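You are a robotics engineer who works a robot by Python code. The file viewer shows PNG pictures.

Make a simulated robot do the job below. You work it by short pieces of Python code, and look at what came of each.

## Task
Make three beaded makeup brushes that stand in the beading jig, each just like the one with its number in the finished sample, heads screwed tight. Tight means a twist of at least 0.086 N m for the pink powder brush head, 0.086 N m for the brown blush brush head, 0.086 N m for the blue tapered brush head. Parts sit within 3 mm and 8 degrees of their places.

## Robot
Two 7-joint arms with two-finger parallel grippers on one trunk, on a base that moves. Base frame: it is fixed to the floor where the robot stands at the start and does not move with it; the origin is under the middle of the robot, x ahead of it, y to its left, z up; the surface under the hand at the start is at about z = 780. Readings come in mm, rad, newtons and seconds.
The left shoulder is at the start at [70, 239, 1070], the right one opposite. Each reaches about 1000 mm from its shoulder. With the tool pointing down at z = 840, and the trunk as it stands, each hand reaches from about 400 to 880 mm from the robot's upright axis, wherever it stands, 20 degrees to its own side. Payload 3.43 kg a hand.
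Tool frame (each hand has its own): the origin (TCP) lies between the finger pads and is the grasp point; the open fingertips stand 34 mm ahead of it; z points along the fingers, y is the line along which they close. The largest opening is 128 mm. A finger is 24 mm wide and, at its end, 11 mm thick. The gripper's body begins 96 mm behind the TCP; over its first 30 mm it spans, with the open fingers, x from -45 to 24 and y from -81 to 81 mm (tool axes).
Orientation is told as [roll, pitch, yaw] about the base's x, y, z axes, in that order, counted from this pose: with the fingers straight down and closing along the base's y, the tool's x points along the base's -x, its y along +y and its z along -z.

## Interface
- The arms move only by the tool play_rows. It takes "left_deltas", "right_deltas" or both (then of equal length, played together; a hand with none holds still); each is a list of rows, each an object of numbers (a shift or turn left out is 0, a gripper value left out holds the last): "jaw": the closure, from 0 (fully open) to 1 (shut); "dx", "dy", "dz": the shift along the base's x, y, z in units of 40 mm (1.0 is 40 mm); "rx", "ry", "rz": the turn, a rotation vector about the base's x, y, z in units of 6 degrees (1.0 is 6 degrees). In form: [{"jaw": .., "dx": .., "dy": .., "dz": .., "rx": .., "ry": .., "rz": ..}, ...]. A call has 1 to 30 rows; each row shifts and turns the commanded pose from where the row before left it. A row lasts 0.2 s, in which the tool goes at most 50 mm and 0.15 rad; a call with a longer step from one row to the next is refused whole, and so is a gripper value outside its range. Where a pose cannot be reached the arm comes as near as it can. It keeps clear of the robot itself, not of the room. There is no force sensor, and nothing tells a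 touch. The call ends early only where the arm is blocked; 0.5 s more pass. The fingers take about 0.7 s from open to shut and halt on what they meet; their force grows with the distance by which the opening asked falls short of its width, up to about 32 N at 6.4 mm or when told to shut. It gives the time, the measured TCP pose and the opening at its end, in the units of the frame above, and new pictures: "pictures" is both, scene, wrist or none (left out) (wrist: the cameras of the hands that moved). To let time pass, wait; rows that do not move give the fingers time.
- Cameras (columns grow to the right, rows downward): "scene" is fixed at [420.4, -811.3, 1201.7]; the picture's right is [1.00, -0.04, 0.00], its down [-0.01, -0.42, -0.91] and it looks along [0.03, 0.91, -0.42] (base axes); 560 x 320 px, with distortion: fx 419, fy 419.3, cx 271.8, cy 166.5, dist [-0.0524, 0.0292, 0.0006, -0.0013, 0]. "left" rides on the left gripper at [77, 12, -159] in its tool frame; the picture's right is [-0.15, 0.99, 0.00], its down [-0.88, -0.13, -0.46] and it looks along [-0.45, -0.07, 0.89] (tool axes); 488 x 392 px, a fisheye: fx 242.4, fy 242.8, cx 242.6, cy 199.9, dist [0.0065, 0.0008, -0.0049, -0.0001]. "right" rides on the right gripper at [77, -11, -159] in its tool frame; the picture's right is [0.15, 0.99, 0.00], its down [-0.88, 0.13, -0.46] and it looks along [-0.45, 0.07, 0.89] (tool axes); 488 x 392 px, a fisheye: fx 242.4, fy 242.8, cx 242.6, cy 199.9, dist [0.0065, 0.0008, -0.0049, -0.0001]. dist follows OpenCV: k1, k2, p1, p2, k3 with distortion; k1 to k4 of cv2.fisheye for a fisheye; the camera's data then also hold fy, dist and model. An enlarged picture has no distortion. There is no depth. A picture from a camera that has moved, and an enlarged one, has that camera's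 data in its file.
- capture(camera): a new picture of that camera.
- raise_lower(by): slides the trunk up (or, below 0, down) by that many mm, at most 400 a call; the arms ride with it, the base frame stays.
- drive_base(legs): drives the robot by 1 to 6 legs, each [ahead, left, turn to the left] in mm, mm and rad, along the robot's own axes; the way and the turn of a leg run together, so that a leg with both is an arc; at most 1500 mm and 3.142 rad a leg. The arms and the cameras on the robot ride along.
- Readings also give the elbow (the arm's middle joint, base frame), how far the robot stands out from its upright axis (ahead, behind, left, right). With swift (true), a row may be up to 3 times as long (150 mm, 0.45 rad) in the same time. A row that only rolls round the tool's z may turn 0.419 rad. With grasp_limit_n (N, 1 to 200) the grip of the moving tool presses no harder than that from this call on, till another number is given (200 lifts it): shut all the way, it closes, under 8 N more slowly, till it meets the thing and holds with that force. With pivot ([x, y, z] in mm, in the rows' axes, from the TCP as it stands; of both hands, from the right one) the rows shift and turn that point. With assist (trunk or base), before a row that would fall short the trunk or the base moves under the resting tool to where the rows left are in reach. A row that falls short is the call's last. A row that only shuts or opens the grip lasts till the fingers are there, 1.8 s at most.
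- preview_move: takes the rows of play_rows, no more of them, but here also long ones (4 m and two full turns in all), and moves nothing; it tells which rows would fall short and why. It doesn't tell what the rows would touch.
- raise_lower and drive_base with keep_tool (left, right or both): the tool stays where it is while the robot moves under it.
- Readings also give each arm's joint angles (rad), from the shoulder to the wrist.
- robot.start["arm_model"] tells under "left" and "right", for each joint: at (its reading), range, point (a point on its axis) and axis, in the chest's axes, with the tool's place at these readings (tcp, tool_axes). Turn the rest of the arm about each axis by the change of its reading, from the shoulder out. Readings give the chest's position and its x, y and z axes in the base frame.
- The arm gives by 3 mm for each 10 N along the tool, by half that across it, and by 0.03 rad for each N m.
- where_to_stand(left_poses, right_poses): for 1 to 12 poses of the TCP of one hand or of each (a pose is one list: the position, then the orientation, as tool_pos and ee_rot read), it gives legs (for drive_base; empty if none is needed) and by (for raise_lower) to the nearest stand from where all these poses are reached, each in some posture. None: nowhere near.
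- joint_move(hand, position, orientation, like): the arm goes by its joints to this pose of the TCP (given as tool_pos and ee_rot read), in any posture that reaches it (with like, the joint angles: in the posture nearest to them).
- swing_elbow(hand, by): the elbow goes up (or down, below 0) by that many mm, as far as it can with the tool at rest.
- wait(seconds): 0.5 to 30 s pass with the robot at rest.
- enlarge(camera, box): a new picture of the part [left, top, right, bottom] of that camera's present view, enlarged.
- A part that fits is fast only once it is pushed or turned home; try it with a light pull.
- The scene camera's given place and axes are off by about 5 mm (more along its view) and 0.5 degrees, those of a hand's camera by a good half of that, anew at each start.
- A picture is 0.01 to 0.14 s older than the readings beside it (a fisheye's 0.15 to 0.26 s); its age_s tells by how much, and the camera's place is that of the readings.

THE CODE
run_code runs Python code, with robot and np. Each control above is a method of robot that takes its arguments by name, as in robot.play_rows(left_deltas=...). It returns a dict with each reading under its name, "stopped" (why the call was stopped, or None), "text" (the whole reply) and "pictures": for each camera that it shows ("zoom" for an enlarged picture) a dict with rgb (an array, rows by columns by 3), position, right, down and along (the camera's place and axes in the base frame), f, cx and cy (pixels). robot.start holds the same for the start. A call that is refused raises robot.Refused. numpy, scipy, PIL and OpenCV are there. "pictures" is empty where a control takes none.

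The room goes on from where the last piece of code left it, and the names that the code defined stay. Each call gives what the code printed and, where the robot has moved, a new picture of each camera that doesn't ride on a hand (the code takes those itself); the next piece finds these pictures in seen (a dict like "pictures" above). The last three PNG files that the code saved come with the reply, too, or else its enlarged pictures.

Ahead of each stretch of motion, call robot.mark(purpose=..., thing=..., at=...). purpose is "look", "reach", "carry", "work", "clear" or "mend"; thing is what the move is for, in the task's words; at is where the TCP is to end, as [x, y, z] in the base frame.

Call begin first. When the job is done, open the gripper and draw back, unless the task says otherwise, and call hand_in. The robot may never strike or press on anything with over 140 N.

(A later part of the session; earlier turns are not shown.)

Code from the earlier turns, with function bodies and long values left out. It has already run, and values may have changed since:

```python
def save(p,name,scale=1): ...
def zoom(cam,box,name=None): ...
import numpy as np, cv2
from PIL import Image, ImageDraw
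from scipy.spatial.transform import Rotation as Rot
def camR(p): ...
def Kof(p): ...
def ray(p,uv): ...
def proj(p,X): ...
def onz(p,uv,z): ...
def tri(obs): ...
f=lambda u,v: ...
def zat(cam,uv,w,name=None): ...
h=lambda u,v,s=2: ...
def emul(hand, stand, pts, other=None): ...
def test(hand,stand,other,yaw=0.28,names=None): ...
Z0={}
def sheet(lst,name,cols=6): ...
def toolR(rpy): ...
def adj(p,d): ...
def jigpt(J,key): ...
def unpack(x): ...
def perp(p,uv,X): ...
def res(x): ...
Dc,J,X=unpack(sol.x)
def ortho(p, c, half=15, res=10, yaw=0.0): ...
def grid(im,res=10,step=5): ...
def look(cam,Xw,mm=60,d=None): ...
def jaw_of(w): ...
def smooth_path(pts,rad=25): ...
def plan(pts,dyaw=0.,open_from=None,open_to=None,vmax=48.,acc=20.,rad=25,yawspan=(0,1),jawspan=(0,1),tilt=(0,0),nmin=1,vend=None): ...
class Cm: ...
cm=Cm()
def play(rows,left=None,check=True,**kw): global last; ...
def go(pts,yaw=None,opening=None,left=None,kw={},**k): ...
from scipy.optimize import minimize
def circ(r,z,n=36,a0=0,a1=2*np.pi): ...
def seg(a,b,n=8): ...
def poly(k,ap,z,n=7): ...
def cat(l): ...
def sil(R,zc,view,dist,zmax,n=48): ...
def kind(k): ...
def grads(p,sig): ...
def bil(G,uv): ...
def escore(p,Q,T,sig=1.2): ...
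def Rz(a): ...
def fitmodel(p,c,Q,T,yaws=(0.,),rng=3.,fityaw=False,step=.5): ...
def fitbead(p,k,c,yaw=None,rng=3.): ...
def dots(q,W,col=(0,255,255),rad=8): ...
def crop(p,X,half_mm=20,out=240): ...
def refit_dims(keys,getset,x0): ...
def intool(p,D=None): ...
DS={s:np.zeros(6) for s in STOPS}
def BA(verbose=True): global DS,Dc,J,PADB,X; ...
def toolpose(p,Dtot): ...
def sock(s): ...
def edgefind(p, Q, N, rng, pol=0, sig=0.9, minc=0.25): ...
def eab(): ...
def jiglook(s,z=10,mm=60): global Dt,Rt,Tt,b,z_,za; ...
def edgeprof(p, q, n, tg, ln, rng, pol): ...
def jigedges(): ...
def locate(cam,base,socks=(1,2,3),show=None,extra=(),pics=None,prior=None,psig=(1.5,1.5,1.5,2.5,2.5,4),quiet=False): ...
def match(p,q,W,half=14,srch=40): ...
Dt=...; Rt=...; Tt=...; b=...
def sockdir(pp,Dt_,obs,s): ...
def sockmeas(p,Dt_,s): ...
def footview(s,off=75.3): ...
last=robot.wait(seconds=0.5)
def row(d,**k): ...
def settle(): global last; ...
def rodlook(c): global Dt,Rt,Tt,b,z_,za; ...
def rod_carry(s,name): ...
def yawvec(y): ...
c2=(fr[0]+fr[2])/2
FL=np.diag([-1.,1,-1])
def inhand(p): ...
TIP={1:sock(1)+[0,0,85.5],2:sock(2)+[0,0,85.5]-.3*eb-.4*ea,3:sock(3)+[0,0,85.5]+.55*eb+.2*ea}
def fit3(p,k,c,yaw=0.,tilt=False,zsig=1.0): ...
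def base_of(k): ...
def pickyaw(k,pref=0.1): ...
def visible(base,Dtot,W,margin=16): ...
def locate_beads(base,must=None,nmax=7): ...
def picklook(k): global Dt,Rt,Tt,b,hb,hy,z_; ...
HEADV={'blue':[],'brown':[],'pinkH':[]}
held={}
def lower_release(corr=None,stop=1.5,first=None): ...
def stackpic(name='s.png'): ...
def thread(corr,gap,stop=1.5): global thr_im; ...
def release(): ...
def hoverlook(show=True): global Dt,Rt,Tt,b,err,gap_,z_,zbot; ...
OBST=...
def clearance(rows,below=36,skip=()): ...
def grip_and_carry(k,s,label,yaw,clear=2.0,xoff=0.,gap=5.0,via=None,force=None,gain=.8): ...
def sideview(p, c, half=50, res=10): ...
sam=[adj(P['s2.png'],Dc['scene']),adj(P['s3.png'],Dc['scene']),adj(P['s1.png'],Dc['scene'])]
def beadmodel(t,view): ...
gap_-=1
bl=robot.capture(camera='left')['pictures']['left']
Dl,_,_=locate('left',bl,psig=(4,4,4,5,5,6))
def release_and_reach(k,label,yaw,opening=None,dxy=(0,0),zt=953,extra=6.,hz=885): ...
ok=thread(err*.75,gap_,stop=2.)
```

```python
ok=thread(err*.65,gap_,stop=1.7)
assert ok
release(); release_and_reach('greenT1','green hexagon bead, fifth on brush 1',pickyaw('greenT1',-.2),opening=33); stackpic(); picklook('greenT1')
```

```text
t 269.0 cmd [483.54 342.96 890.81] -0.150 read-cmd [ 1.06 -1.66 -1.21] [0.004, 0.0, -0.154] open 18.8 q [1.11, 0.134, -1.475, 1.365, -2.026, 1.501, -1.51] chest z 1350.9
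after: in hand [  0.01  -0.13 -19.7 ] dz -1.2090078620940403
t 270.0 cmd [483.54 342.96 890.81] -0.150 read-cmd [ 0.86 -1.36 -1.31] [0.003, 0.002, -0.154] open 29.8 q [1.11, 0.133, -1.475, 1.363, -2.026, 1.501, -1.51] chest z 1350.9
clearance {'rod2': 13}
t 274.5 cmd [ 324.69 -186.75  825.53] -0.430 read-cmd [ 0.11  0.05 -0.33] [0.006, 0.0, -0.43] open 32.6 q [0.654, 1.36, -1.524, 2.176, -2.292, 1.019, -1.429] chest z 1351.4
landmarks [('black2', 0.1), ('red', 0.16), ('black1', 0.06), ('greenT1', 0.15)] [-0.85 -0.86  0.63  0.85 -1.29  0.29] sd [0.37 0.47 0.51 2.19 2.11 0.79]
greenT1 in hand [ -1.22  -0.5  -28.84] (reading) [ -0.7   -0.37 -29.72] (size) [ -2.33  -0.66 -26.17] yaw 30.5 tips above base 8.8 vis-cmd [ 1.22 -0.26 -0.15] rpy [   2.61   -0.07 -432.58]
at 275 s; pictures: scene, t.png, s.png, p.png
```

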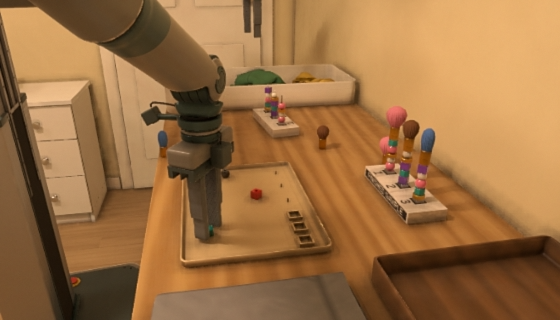

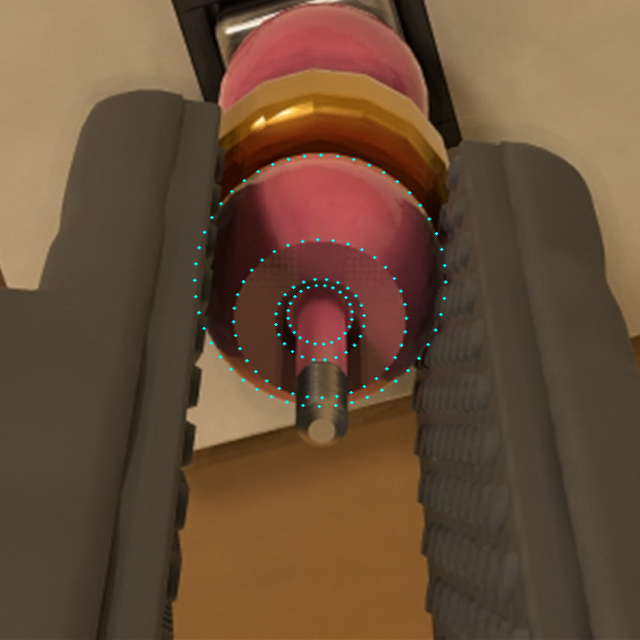

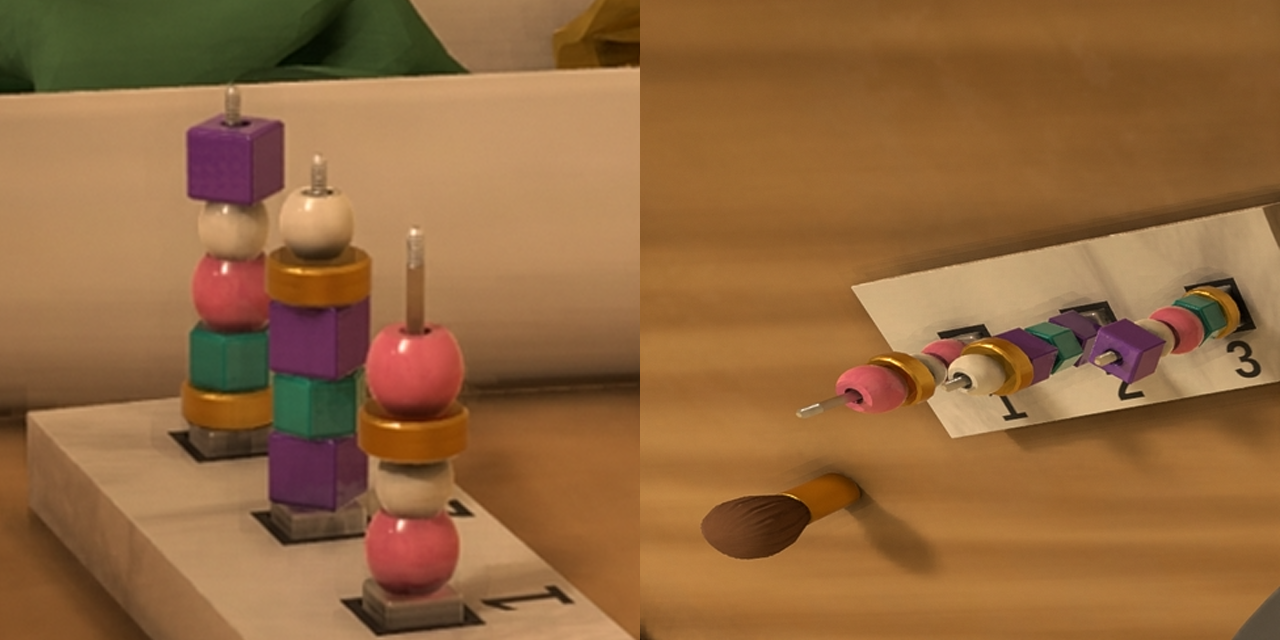

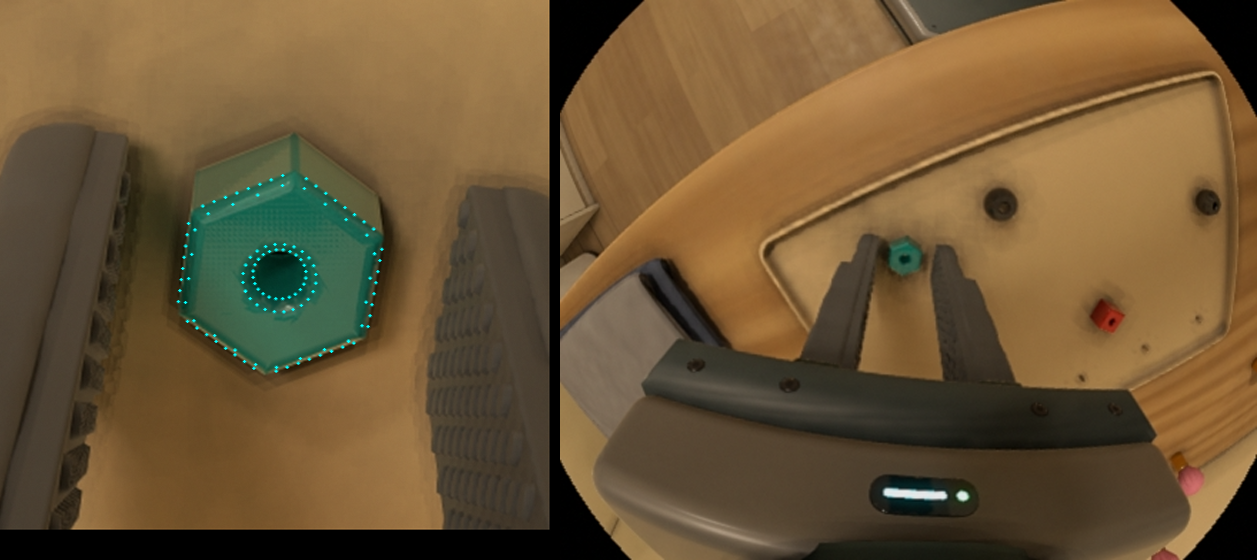

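```python
OFFJ=np.array([.7,-.1,-1.3]); hb=np.array([-1.0,-.42,-29.1])
grip_and_carry('greenT1',1,'green hexagon bead onto rod 1',0.276,clear=2.7)
hoverlook()
```

```text
t 277.6 cmd [ 323.82 -186.72  819.13] -0.422 read-cmd [ 2.78  1.02 -0.13] [0.002, 0.004, -0.422] open 18.9 q [0.648, 1.349, -1.527, 2.162, -2.293, 1.016, -1.438] chest z 1351.4
clearance {'rod2': 32}
t 282.3 cmd [483.39 342.66 932.85] 0.276 read-cmd [ 0.11  1.04 -0.75] [0.005, -0.001, 0.274] open 18.9 q [1.183, 0.148, -1.478, 1.429, -1.957, 1.541, -1.892] chest z 1348.9
greenT1 n 44 in hand [  0.18  -0.14 -22.7 ] z size -22.95 tilt deg [-0.2  2. ] | tip-bead x,y -0.14 -0.69 gap 4.6 vis-cmd [ 0.38  0.38 -1.7 ] rpy [  7.57  -3.56 275.45]
at 283 s; pictures: scene, h.png
```

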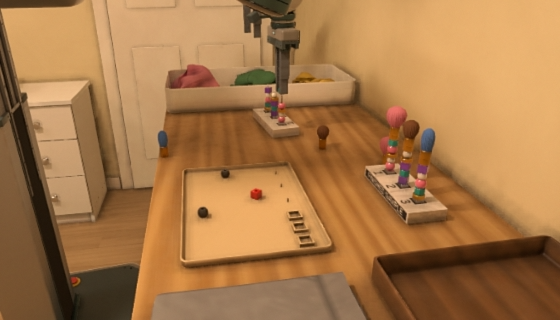

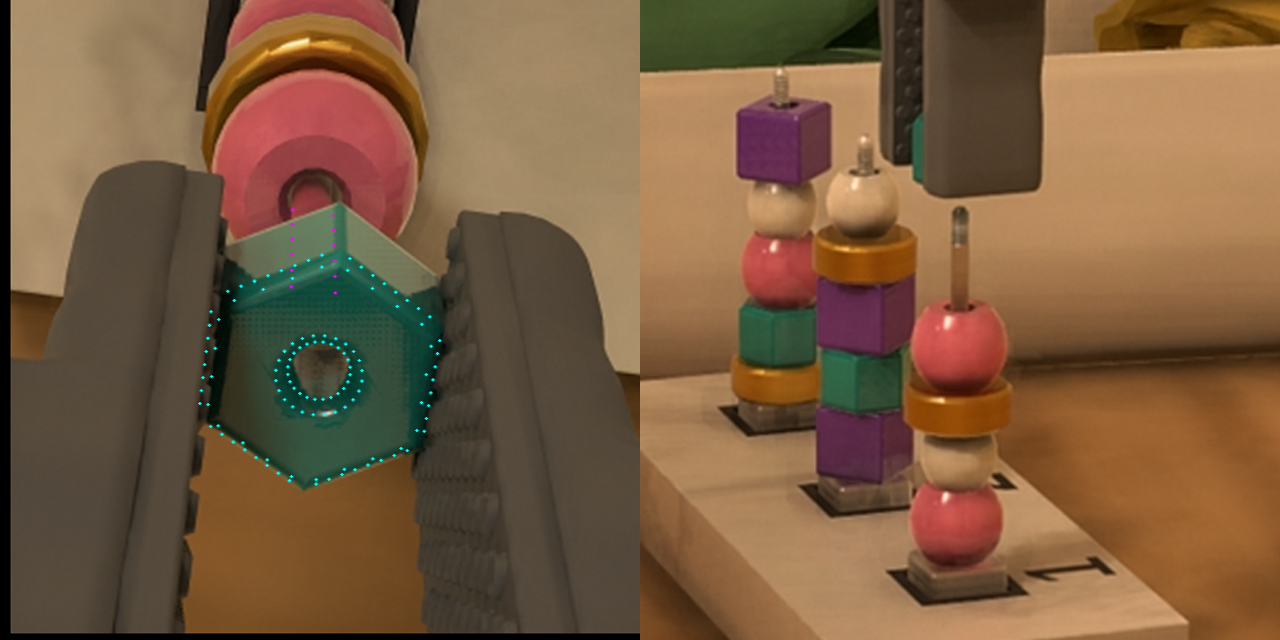

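```python
ok=thread(err*.75,gap_,stop=1.7)
HP={'blue':np.array([179.5,179.,778.5]),'brown':np.array([587.,214.,778.5]),'pinkH':np.array([731.,107.,778.5])}
def sideview(p,c,half=50,res=10):
    v=np.array(c)-p['position']; v[2]=0; v/=np.linalg.norm(v); e=np.array([v[1],-v[0],0]); n=int(2*half*res); g=(np.arange(n)-(n-1)/2)/res
    U,V=np.meshgrid(g[n//5:4*n//5],g); W=np.array(c,float)+U.reshape(-1,1)*e-V.reshape(-1,1)*np.array([0,0,1.]); uv=proj(p,W).astype(np.float32)
    im=cv2.remap(p['rgb'],uv[:,0].reshape(U.shape),uv[:,1].reshape(U.shape),cv2.INTER_CUBIC); m=im.shape[1]//2
    for z in range(int(c[2]-half)//5*5+5,int(c[2]+half),5):
        yy=int(round((n-1)/2-(z-c[2])*res)); cv2.line(im,(0,yy),(12 if z%10 else 22,yy),(0,255,255),1)
        for k in range(-4,5): cv2.circle(im,(m+k*5*res,yy),1,(0,255,255) if k else (255,255,255),-1)
        if z%10==0: cv2.putText(im,str(z),(24,yy+4),0,.45,(0,255,255),1,cv2.LINE_AA)
    return im
for k in HP: HEADV[k].append(adj(look('scene',HP[k]+[0,0,35],60),Dc['scene']))
S1s=c2+65*yawvec(.146)[1]
Image.fromarray(np.hstack([sideview(HEADV[k][-1],HP[k]+[0,0,36.5],45) for k in ('blue','brown')]+[sideview(sam[2],np.r_[S1s[:2],915],45)])).save('o.png')
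Image.fromarray(np.hstack([thr_im,cv2.resize(HEADV['pinkH'][-1]['rgb'],(1127,640),interpolation=cv2.INTER_CUBIC)])).save('t.png')
```

```text
t 284.4 cmd [483.43 342.14 907.45] 0.276 read-cmd [0.97 0.06 0.15] [0.002, 0.001, 0.274] open 18.9 q [1.155, 0.141, -1.497, 1.391, -1.979, 1.504, -1.911] chest z 1348.9
after: in hand [  0.04  -0.31 -22.7 ] dz 0.1461460752319681
at 284 s; pictures: scene, o.png, t.png
```

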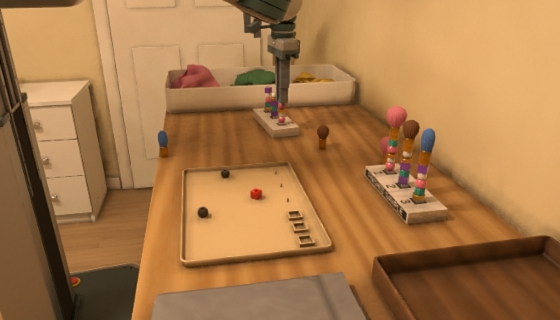

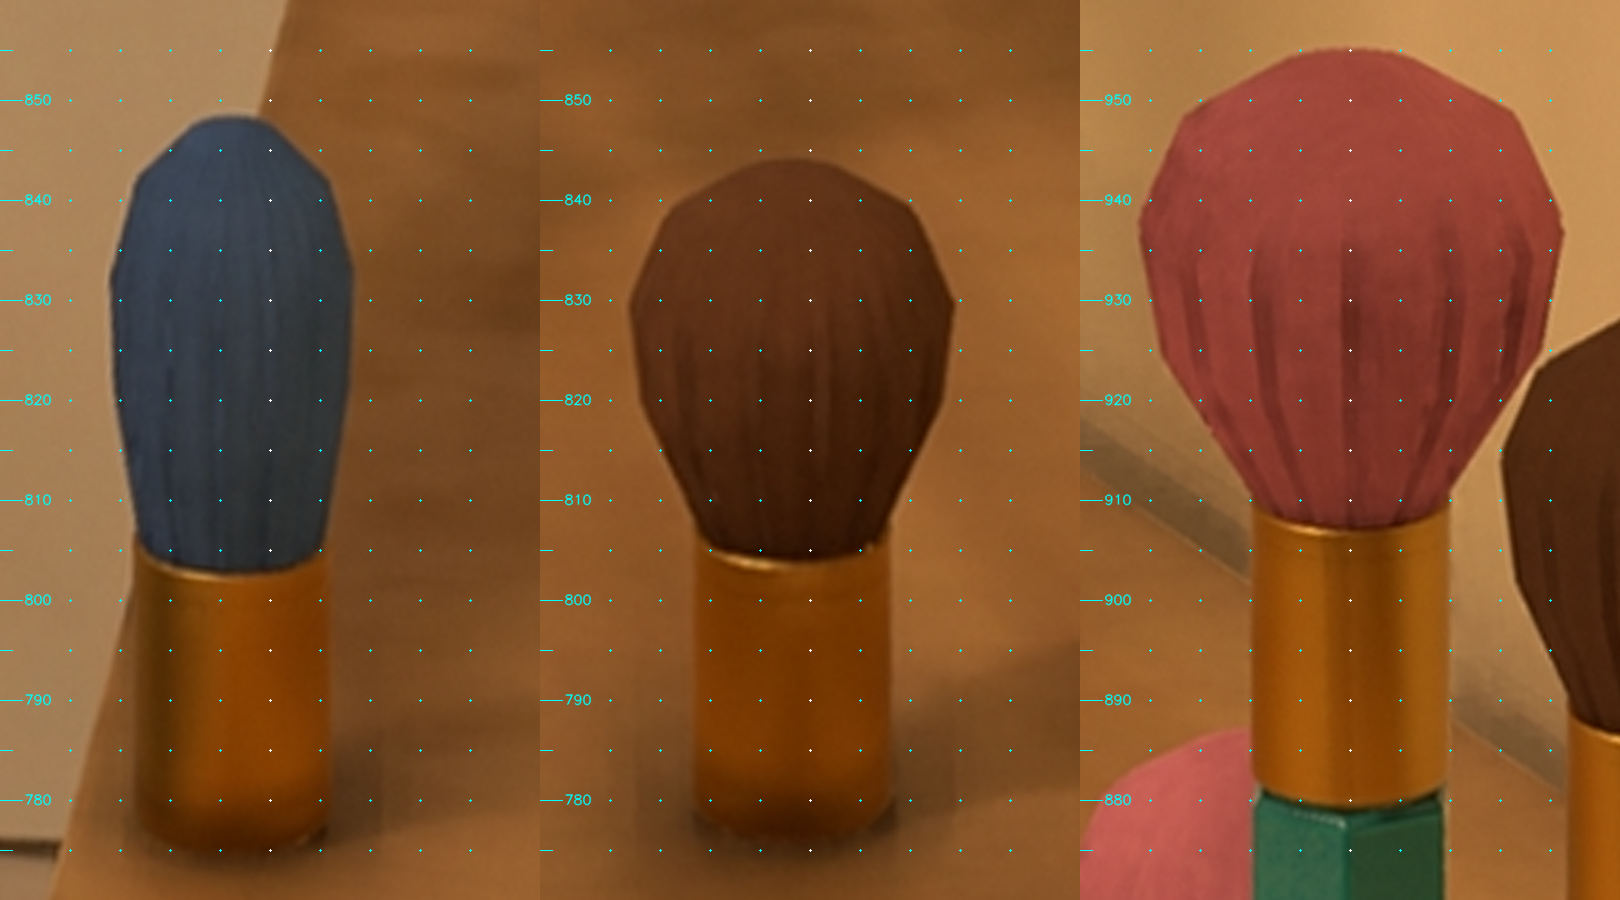

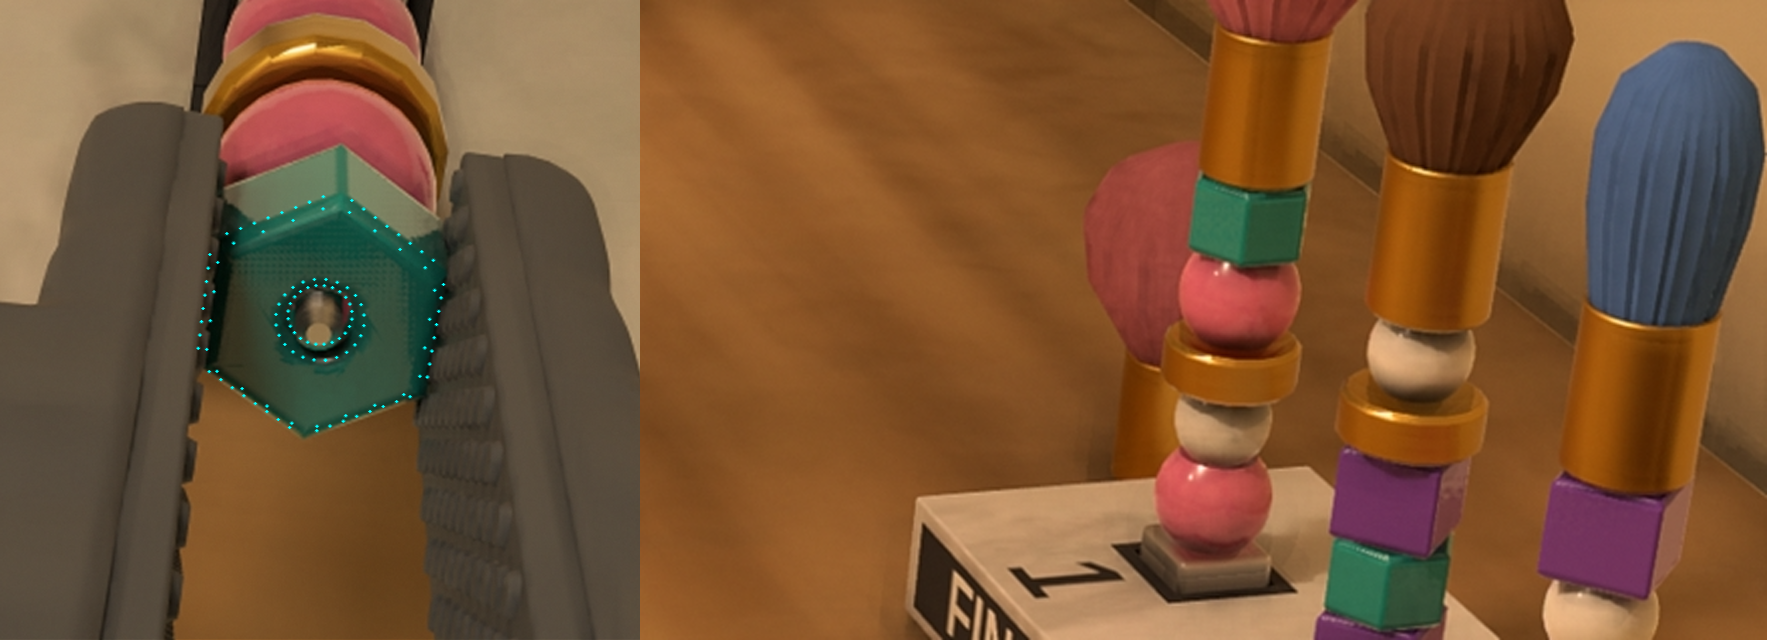

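```python
PROF={'blue':[(28,9.5),(42,11.7),(53,12.2),(62.5,9.9),(68.5,3.5),(69.3,.1)],'brown':[(28,9.5),(40.5,15.3),(49.5,16.3),(59,12.3),(63.5,4.5),(64,.1)],'pinkH':[(28,9.5),(43,19.3),(54.5,21.3),(66,16.3),(71,5),(72,.1)]}
FERR=[(0,9.3),(.8,10),(28,10)]
from scipy.spatial import ConvexHull
def headsil(p,k,c,ax=(0,0,1.),step=1.2):
    ax=np.array(ax,float); ax/=np.linalg.norm(ax); Ra_=Rot.align_vectors([ax],[[0,0,1]])[0].as_matrix(); hulls=[]
    for pr in (FERR,PROF[k]):
        Q=np.vstack([circ(r_,z,72)[0] for z,r_ in pr]); uv=proj(p,Q@Ra_.T+c); H=ConvexHull(uv).vertices; hulls.append((Q[H],uv[H].astype(np.float32)))
    out=[];T=[];part=[]
    for i,(Q,uv) in enumerate(hulls):
        Qc=np.vstack([Q,Q[:1]]); s=np.r_[0,np.cumsum(np.linalg.norm(np.diff(Qc,axis=0),axis=1))]
        for t in np.arange(0,s[-1],step):
            j=np.searchsorted(s,t,'right')-1; d=(Qc[j+1]-Qc[j])/(s[j+1]-s[j]); q=Qc[j]+d*(t-s[j]); u=proj(p,Ra_@q+c)
            if cv2.pointPolygonTest(hulls[1-i][1],(float(u[0]),float(u[1])),False)<0: out.append(q);T.append(d);part.append(i)
    return np.array(out),np.array(T),np.array(part)
def fithead(views,k,c,rng=5,masks=None):
    c=np.array(c,float)
    for it,(r_,st_,sm) in enumerate(((rng,1.,.6),(1,.5,.25),(0,1,.15))):
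        M=[headsil(p,k,c) for p in views]; sg_=[round(max(.8,sm*np.linalg.norm(proj(p,c+[0,1,20])-proj(p,c+[0,0,20]))),1) for p in views]
        sg_=[round(max(.8,sm*p['f']/np.linalg.norm(c-p['position'])),1) for p in views]
        f_=lambda x:-sum(escore(p,m[0]+c+[x[0],x[1],0],m[1],s_) for p,m,s_ in zip(views,M,sg_))
        g=np.arange(-r_,r_+.01,st_); x=np.array(min((f_((a,b_)),a,b_) for a in g for b_ in g)[1:])
        x=minimize(f_,x,method='Nelder-Mead',options=dict(initial_simplex=x+np.vstack([np.zeros(2),.2*np.eye(2)]),xatol=.005,fatol=1e-6)).x; c=c+[x[0],x[1],0]
    return c
HEADV['pinkH']+= [adj(Z0['right','pinkH'],Dc['right']+DS['R0']),adj(look('left',HP['pinkH']+[0,0,35],110,bl),Dl)]
HEADV['brown']+= [adj(look('left',HP['brown']+[0,0,35],110,bl),Dl)]
HP['blue']=np.array([176,181,778.5]); HP['brown']=np.array([585,215,778.5]); tl=[]
for k in HP:
    HP[k]=fithead(HEADV[k],k,HP[k]); print(k,HP[k],[ (fithead([v],k,HP[k],1)-HP[k])[:2] for v in HEADV[k]])
    for v in HEADV[k]: tl.append((k,dots(crop(v,HP[k]+[0,0,35],55,330),headsil(v,k,HP[k],step=2.5)[0]+HP[k],rad=7)))
sheet(tl,'o.png',5)
```

```text
blue [175.97 177.44 778.5 ] [array([0.01, 0.53]), array([ 0.08, -0.32]), array([0.16, 0.27]), array([-1.23,  0.28]), array([-0.81,  0.06]), array([-0.36,  1.45])]
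brown [585.52 216.61 778.5 ] [array([-0.01,  0.22]), array([0.41, 0.37]), array([0.14, 0.57]), array([-0.02, -0.61])]
pinkH [726.79 107.04 778.5 ] [array([0.43, 1.11]), array([0.36, 0.22]), array([-0.56,  0.34])]
at 284 s; pictures: o.png
```

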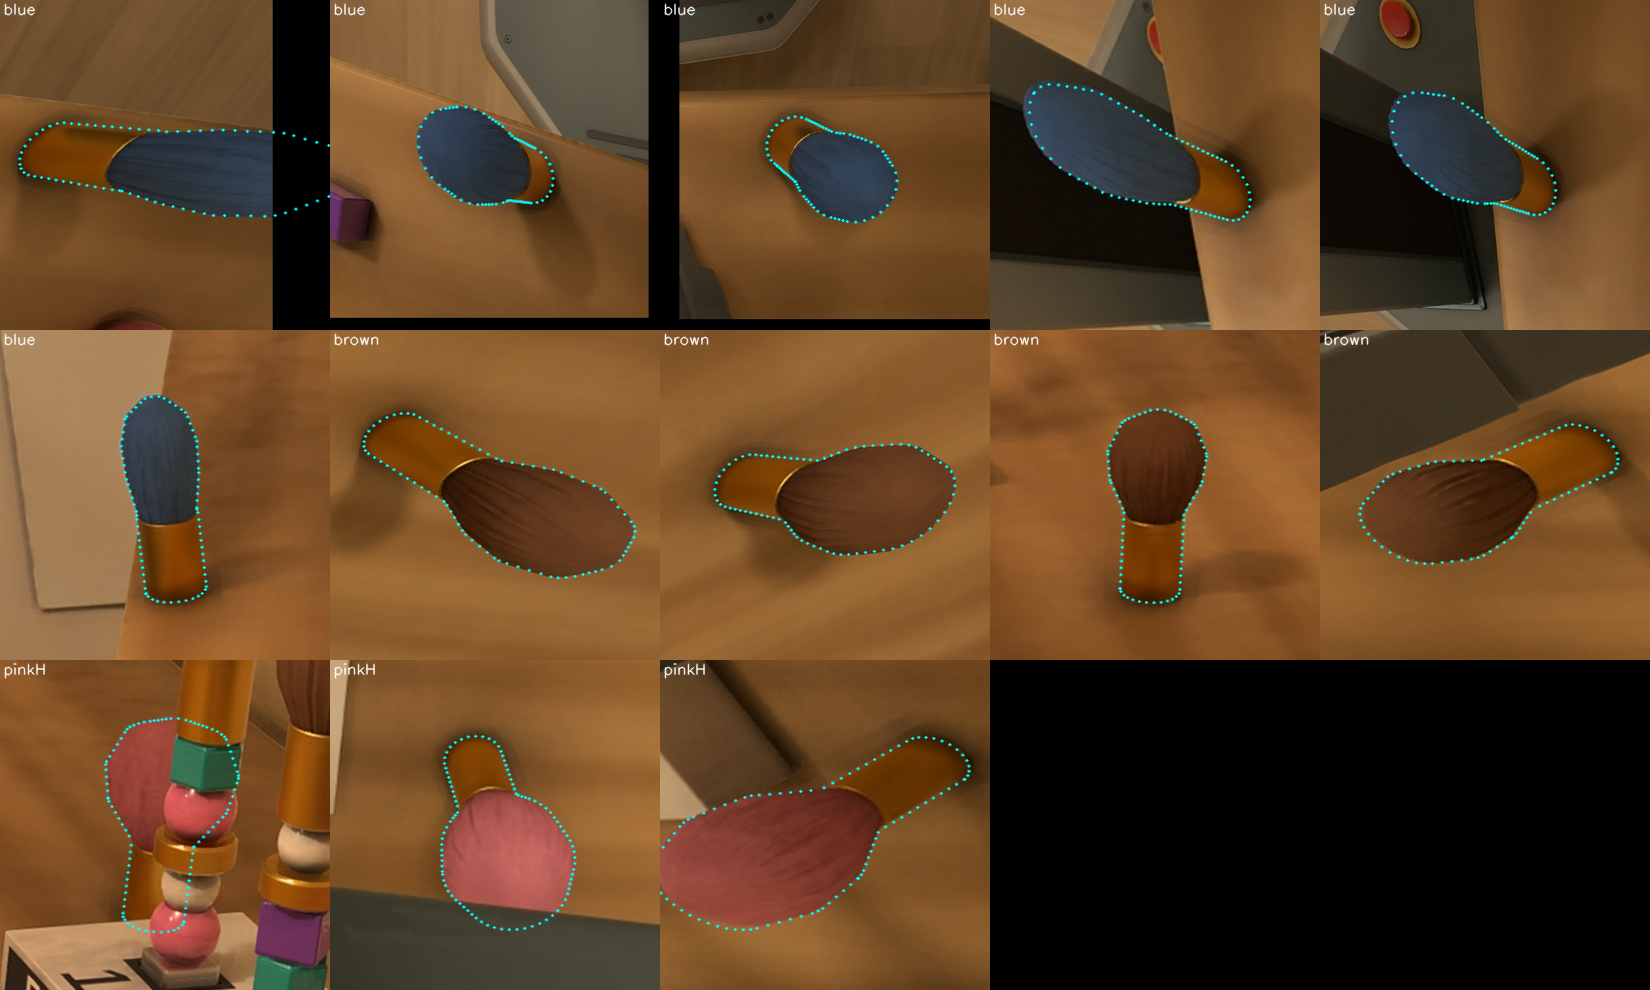

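```python
assert ok
release()
for k in HP: OBST[k]=(HP[k][0],HP[k][1],max(r_ for z,r_ in PROF[k]),778.5+PROF[k][-1][0])
for k,s in (('sam1',1),('sam2',2),('sam3',3)): c=c2+(2-s)*65*yawvec(.146)[1]; OBST[k]=(c[0],c[1],{1:22,2:17,3:13}[s],{1:956,2:948,3:953}[s])
def longrows(pts):
    rows=[];p=cm.p.copy();y=cm.yaw
    for q in pts: rows.append(row(np.array(q[:3])-p,rz=float(np.degrees(q[3]-y)/6))); p=np.array(q[:3]);y=q[3]
    return rows
B=HP['blue']; T3=TIP[3]
for yb in (0.3,0.6):
    pts=[(cm.p[0],cm.p[1],953,cm.yaw),(330,260,930,yb),(B[0]+15,B[1]+8,895,yb),(B[0],B[1],880,yb),(B[0],B[1],824,yb),(B[0],B[1],870,yb),(330,330,960,.9),(T3[0],T3[1],960,1.2),(T3[0],T3[1],935,1.2)]+[(T3[0],T3[1],932,y) for y in np.linspace(1.2,-4.5,13)[1:]]
    print(yb,robot.preview_move(right_deltas=longrows(pts))['text'])
```

```text
t 284.9 cmd [483.43 342.14 907.45] 0.276 read-cmd [ 0.67  0.36 -0.05] [0.002, 0.001, 0.274] open 27.4 q [1.155, 0.14, -1.499, 1.389, -1.977, 1.504, -1.911] chest z 1348.9
0.3 every row is in reach
0.6 every row is in reach
at 285 s; pictures: scene
```

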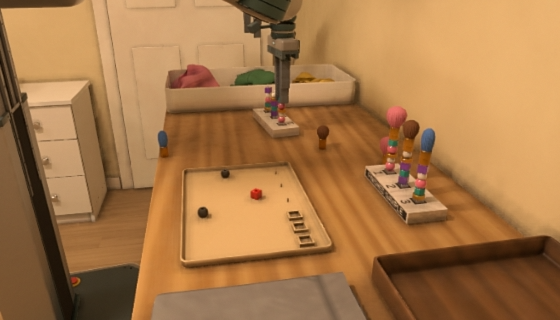

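```python
def headlook(k):
    global b,z_,hb,Tt,Rt,Dt
    b=robot.capture(camera='right')['pictures']['right']; z_=look('right',HP[k]+[0,0,33],85,b); ph=inhand(z_)
    zr=np.mean([last['right_tool_pos'][2],toolpose(b,Dc['right'])[0][2],cm.p[2]])-.2; c0=Rz(-cm.yaw)@(HP[k]-np.r_[cm.p[:2],zr])
    hb=fithead([ph],k,c0,4); print(k,'base in hand',hb,'tips above base',(-34-hb[2]).round(1))
    Image.fromarray(np.hstack([dots(crop(ph,hb+[0,0,33],42,640),headsil(ph,k,hb,step=2.5)[0]+hb),cv2.resize(b['rgb'],(797,640),interpolation=cv2.INTER_CUBIC)])).save('p.png')
tgt=np.array([B[0]-.5,B[1]+.3,829.5])
robot.mark(purpose='reach',thing='blue tapered brush head',at=[B[0],B[1],824.5])
d=tgt-cm.p; d[2]=0; d/=np.linalg.norm(d); v=cm.p+70*d
rows=plan([cm.p,[cm.p[0],cm.p[1],950],[v[0],v[1],950],[tgt[0],tgt[1],900],tgt],.5-cm.yaw,cm.open,48,rad=[18,60,30],yawspan=(.2,.7),jawspan=(.2,.6),acc=16)
print(clearance(rows,34,skip=['rod1','blue'])); play(rows); settle(); stackpic(); headlook('blue')
```

```text
{'rod2': 22}
t 288.0 cmd [175.47 177.74 829.5 ] 0.500 read-cmd [-0.77 -0.44  0.  ] [0.002, 0.004, 0.501] open 48.1 q [0.841, 0.351, -1.847, 2.251, -2.426, 1.634, -1.412] chest z 1351.0
blue base in hand [  0.89  -1.43 -50.71] tips above base 16.7
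at 288 s; pictures: scene, s.png, p.png
```

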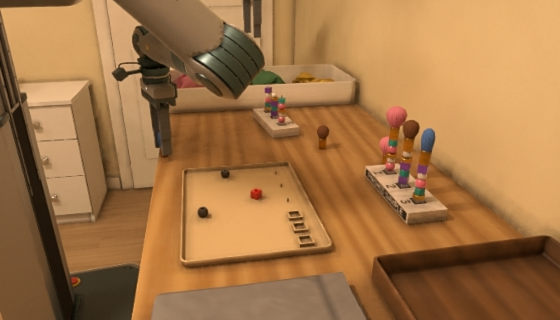

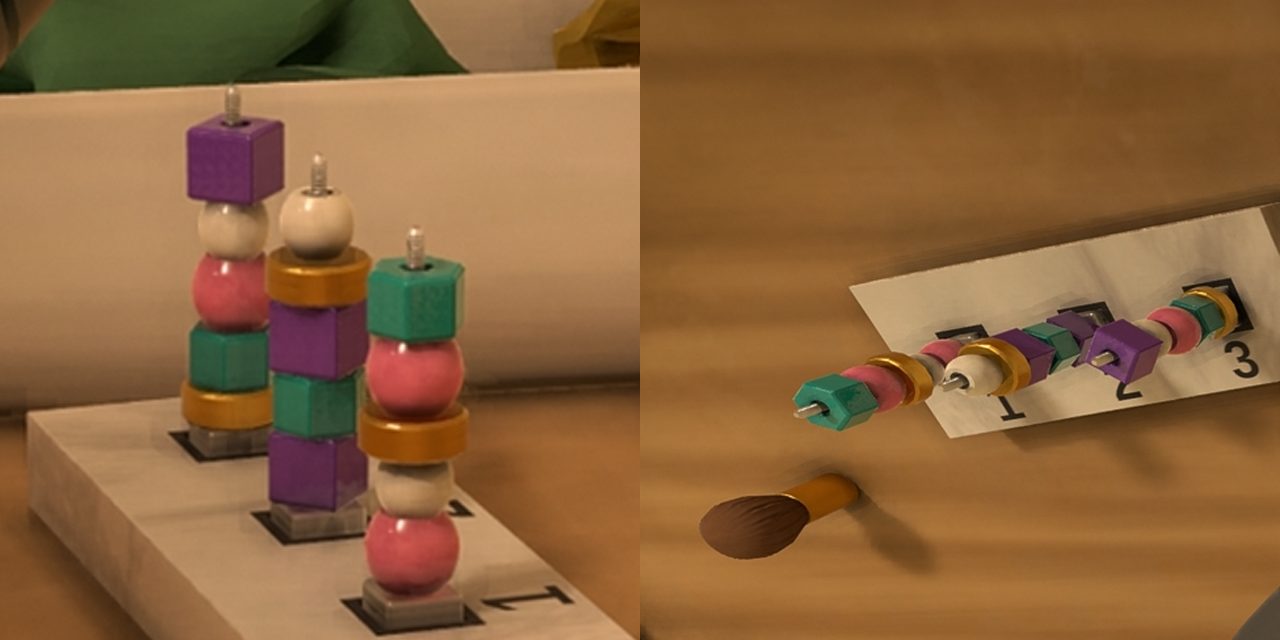

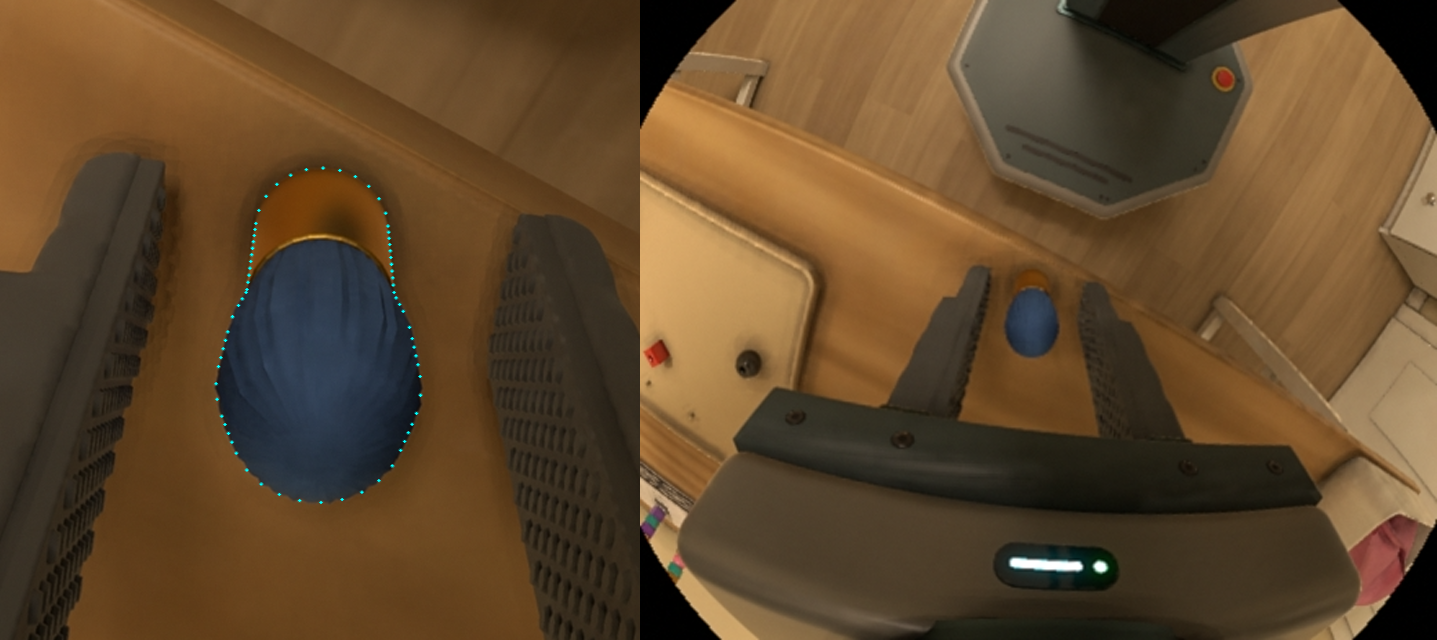

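```python
ex,ey=yawvec(cm.yaw); d=.85*(hb[0]*ex+hb[1]*ey)
play([row(d*.8+[0,0,-2.2],jaw=jaw_of(40)),row(d*.2+[0,0,-2],jaw=jaw_of(34))]); settle(); headlook('blue')
```

```text
t 289.5 cmd [176.71 177.04 825.3 ] 0.500 read-cmd [-0.21 -0.54  0.9 ] [0.001, 0.006, 0.5] open 34.1 q [0.84, 0.354, -1.848, 2.241, -2.426, 1.623, -1.419] chest z 1351.0
blue base in hand [  0.49  -0.05 -47.18] tips above base 13.2
at 290 s; pictures: scene, p.png
```

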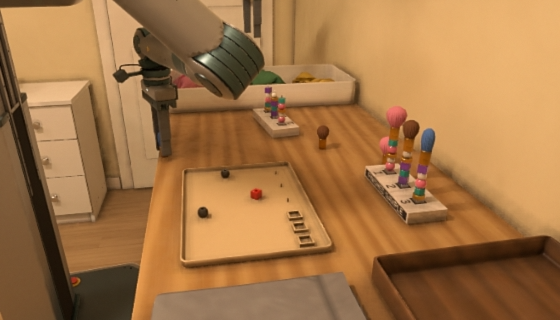

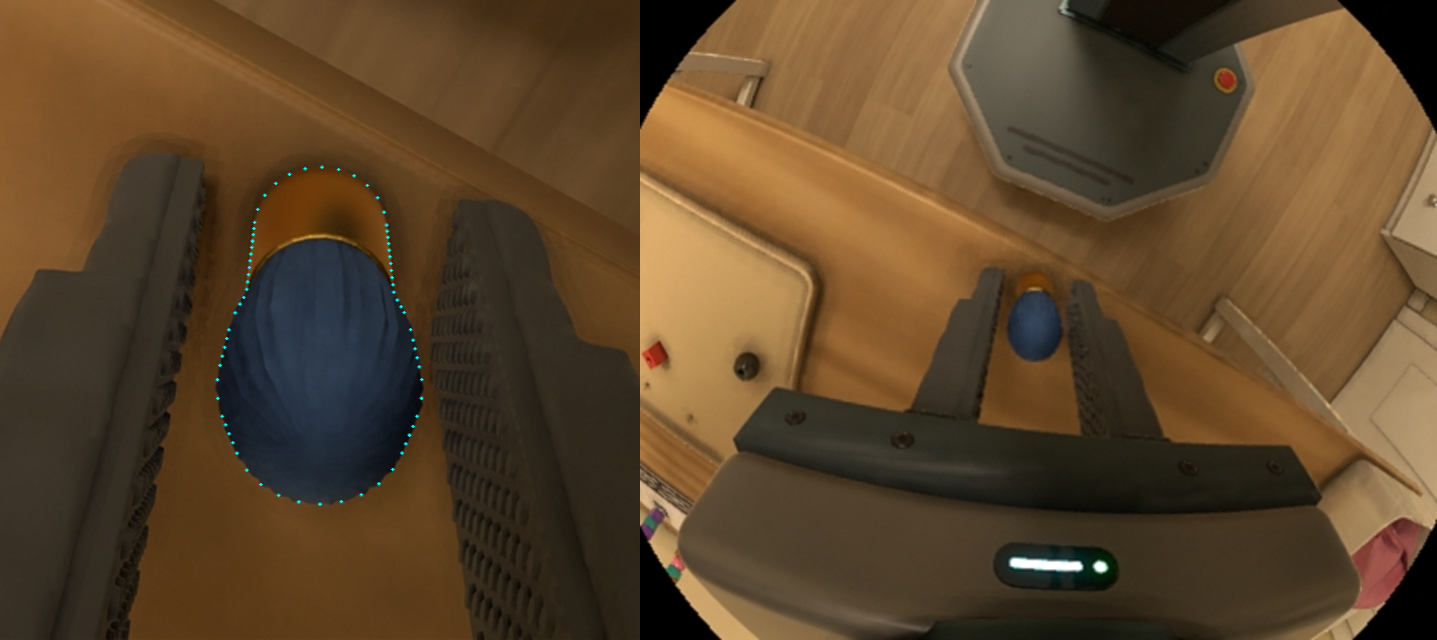

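```python
play([row(.3*ex),{'jaw':1.0}],grasp_limit_n=12); settle(); headlook('blue')
```

```text
t 292.0 cmd [176.98 177.18 825.3 ] 0.500 read-cmd [-0.28 -0.78  0.8 ] [0.007, 0.003, 0.5] open 22.4 q [0.84, 0.358, -1.85, 2.244, -2.433, 1.62, -1.419] chest z 1351.0
blue base in hand [  0.07   0.03 -47.1 ] tips above base 13.1
at 292 s; pictures: scene, p.png
```

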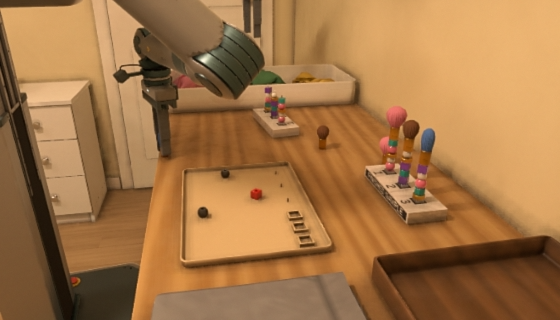

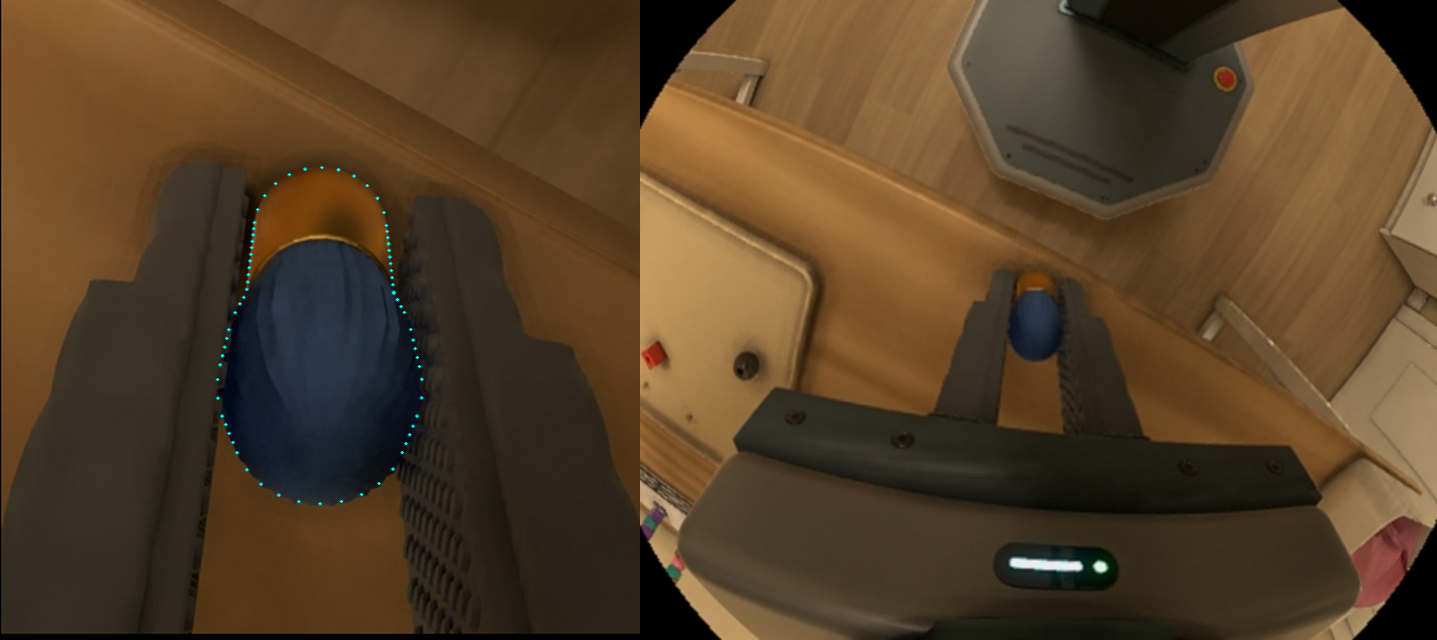

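```python
def head_carry(k,s,label,yaw,via=None,gap=5.):
    held.clear(); held.update(k=k,s=s,base=hb.copy()); OBST.pop(k,None)
    T=TIP[s]-OFFJ+[0,0,gap-hb[2]]
    robot.mark(purpose='carry',thing=label,at=[T[0],T[1],T[2]-gap-3])
    zt=T[2]+24; d=T-cm.p; d[2]=0; Ld=np.linalg.norm(d); mid=T-d/Ld*min(Ld*.45,170)
    pts=via or [[cm.p[0],cm.p[1],cm.p[2]+55],[mid[0],mid[1],zt]]
    rows=plan([cm.p]+pts+[[T[0],T[1],zt],T+[0,0,5]],yaw-cm.yaw,rad=[40]+[70]*(len(pts)-1)+[40],yawspan=(.15,.88),acc=16,vmax=44)
    cl=clearance(rows,-hb[2]+1,skip=['rod%d'%s]); print('clearance',cl); assert min(cl.values(),default=99)>10
    play(rows+[row([0,0,-5])]); settle()
def fithead6(ph,k,c):
    c=np.array(c,float); Q,T,part=headsil(ph,k,c,step=.8); piv=np.array([0,0,52.]); sig=1.0
    u=Q+c; v=u-ph['position']; keep=~((abs(Q[:,1])>last['right_opening']/2-1.6))
    Q,T=Q[keep],T[keep]
    def W(x): R=Rot.from_rotvec([x[3],x[4],0]).as_matrix(); return (Q-piv)@R.T+piv+c+x[:3],T@R.T,R
    f_=lambda x:-escore(ph,*W(x)[:2],sig)+.004*x[2]**2+2*(x[3]**2+x[4]**2)
    x=np.zeros(5)
    for sig in (2.5,1.): x=minimize(f_,x,method='Nelder-Mead',options=dict(initial_simplex=x+np.vstack([np.zeros(5),np.diag([.3,.3,.5,.01,.01])]),xatol=.002,fatol=1e-6,maxfev=900)).x
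    R=W(x)[2]; return c+x[:3]+piv-R@piv,R[:,2],W(x)[0]
def headhover(zoomside=True):
    global b,z_,Dt,Tt,Rt,err,gap_,zs_
    k,s=held['k'],held['s']; b=robot.capture(camera='right')['pictures']['right']
    Dt,pics,obs=locate('right',b,quiet=True); Tt,Rt=toolpose(b,Dt); Rw=Rt@FL
    z_=look('right',Tt+Rw@held['base']+[0,0,22],85,b); ph=inhand(z_); c,ax,W=fithead6(ph,k,held['base'])
    bot=Tt+Rw@c; err=TIP[s]-bot; gap_=-err[2]; ex,ey=yawvec(cm.yaw)
    print(k,'n',len(obs),'base in hand',c,'tilt in hand deg',np.degrees(ax[:2]).round(1),'| tip-head x,y',(err@ex).round(2),(err@ey).round(2),'world',err[:2],'gap',gap_.round(1),'vis-cmd',Tt-cm.p,'rpy',Rot.from_matrix(Rw).as_euler('xyz')*1000)
    q=crop(adj(z_,Dt),bot+[0,0,22],44,700); q['rgb']=dots(q,W[::2]@Rw.T+Tt)
    zs_=adj(look('scene',TIP[s]-[0,0,25],60),Dc['scene']); sv=sideview(zs_,np.r_[TIP[s][:2],865],70,5)
    zl=adj(look('left',TIP[s],90,bl),Dl)
    Image.fromarray(np.hstack([q['rgb'],sv,crop(zl,TIP[s],45,700)['rgb'][:,100:600]])).save('h.png')
OFFJ=np.array([1.2,.5,-1.1])
head_carry('blue',3,'blue tapered brush head onto rod 3',1.2); headhover()
```

```text
clearance {'rod2': 32}
t 296.1 cmd [447.54 467.22 943.05] 1.200 read-cmd [ 0.86  1.88 -0.55] [-0.001, -0.002, 1.199] open 22.3 q [1.276, -0.157, -1.599, 1.107, -1.847, 1.454, -2.796] chest z 1350.8
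blue n 40 base in hand [ -0.38  -0.14 -45.8 ] tilt in hand deg [-0.3  0.2] | tip-head x,y 0.01 -0.35 world [ 0.33 -0.11] gap 6.6 vis-cmd [ 0.81  0.91 -0.84] rpy [  -0.5   -2.8 1197.4]
at 297 s; pictures: scene, h.png
```

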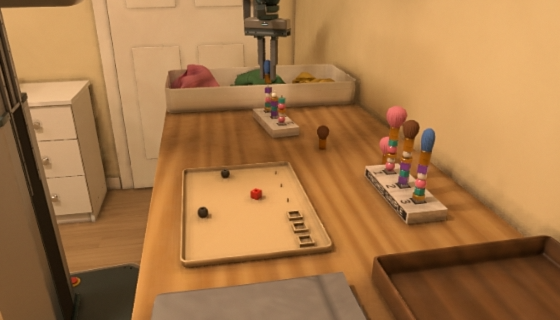

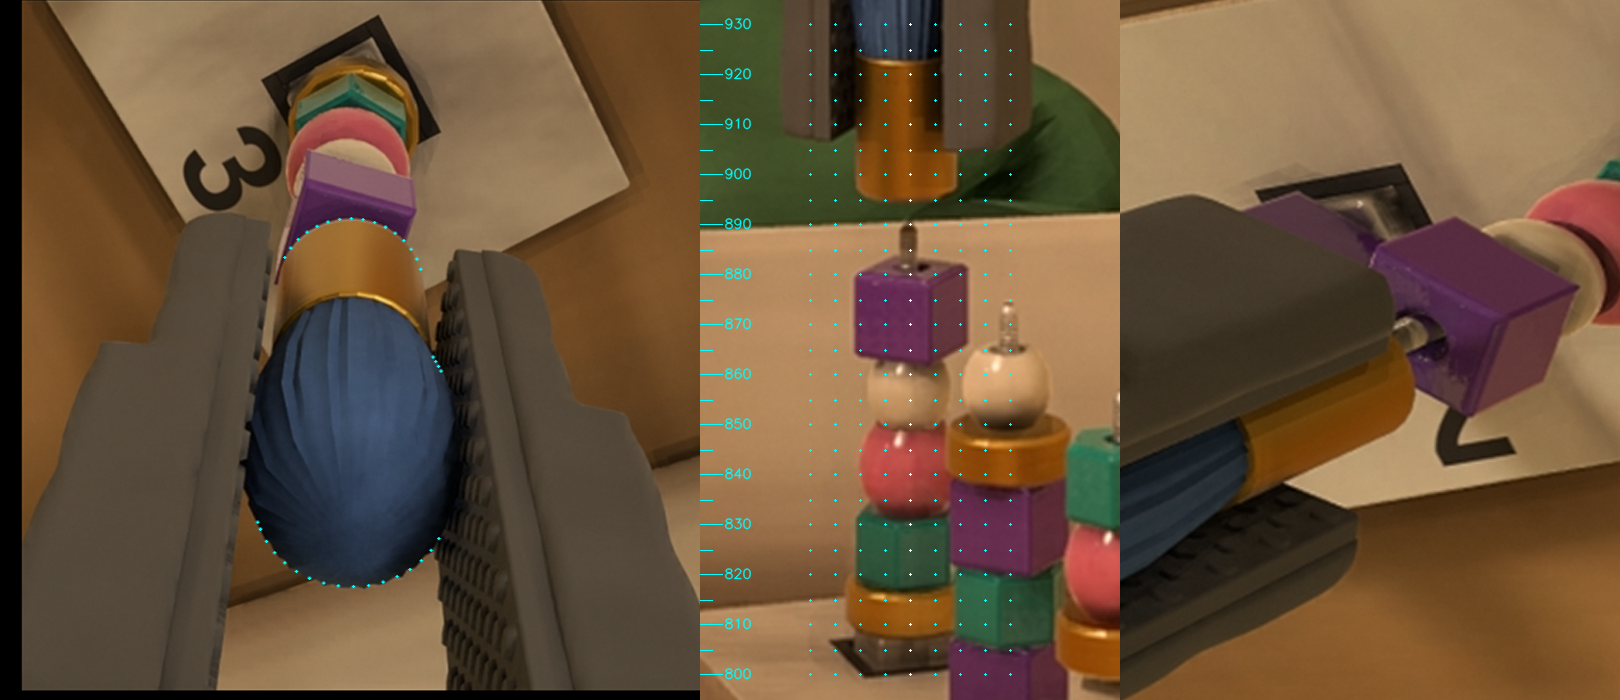

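```python
held['base']=np.array([-.3,-.1,-46.0]); zfree=Tt[2]-cm.p[2]
play([row([.3,-.1,-3]),row([0,0,-3]),row([0,0,-2]),row([0,0,-1.7])]); settle(); headhover()
```

```text
t 298.2 cmd [447.84 467.12 933.35] 1.200 read-cmd [ 0.16 -0.62 -0.25] [0.002, 0.005, 1.199] open 22.3 q [1.264, -0.164, -1.606, 1.084, -1.847, 1.443, -2.812] chest z 1350.9
blue n 39 base in hand [ -0.5   -0.08 -45.48] tilt in hand deg [-0.3  0.2] | tip-head x,y -0.17 -0.35 world [ 0.26 -0.29] gap -2.9 vis-cmd [ 0.96  1.48 -0.9 ] rpy [   3.64    3.64 1197.54]
at 299 s; pictures: scene, h.png
```

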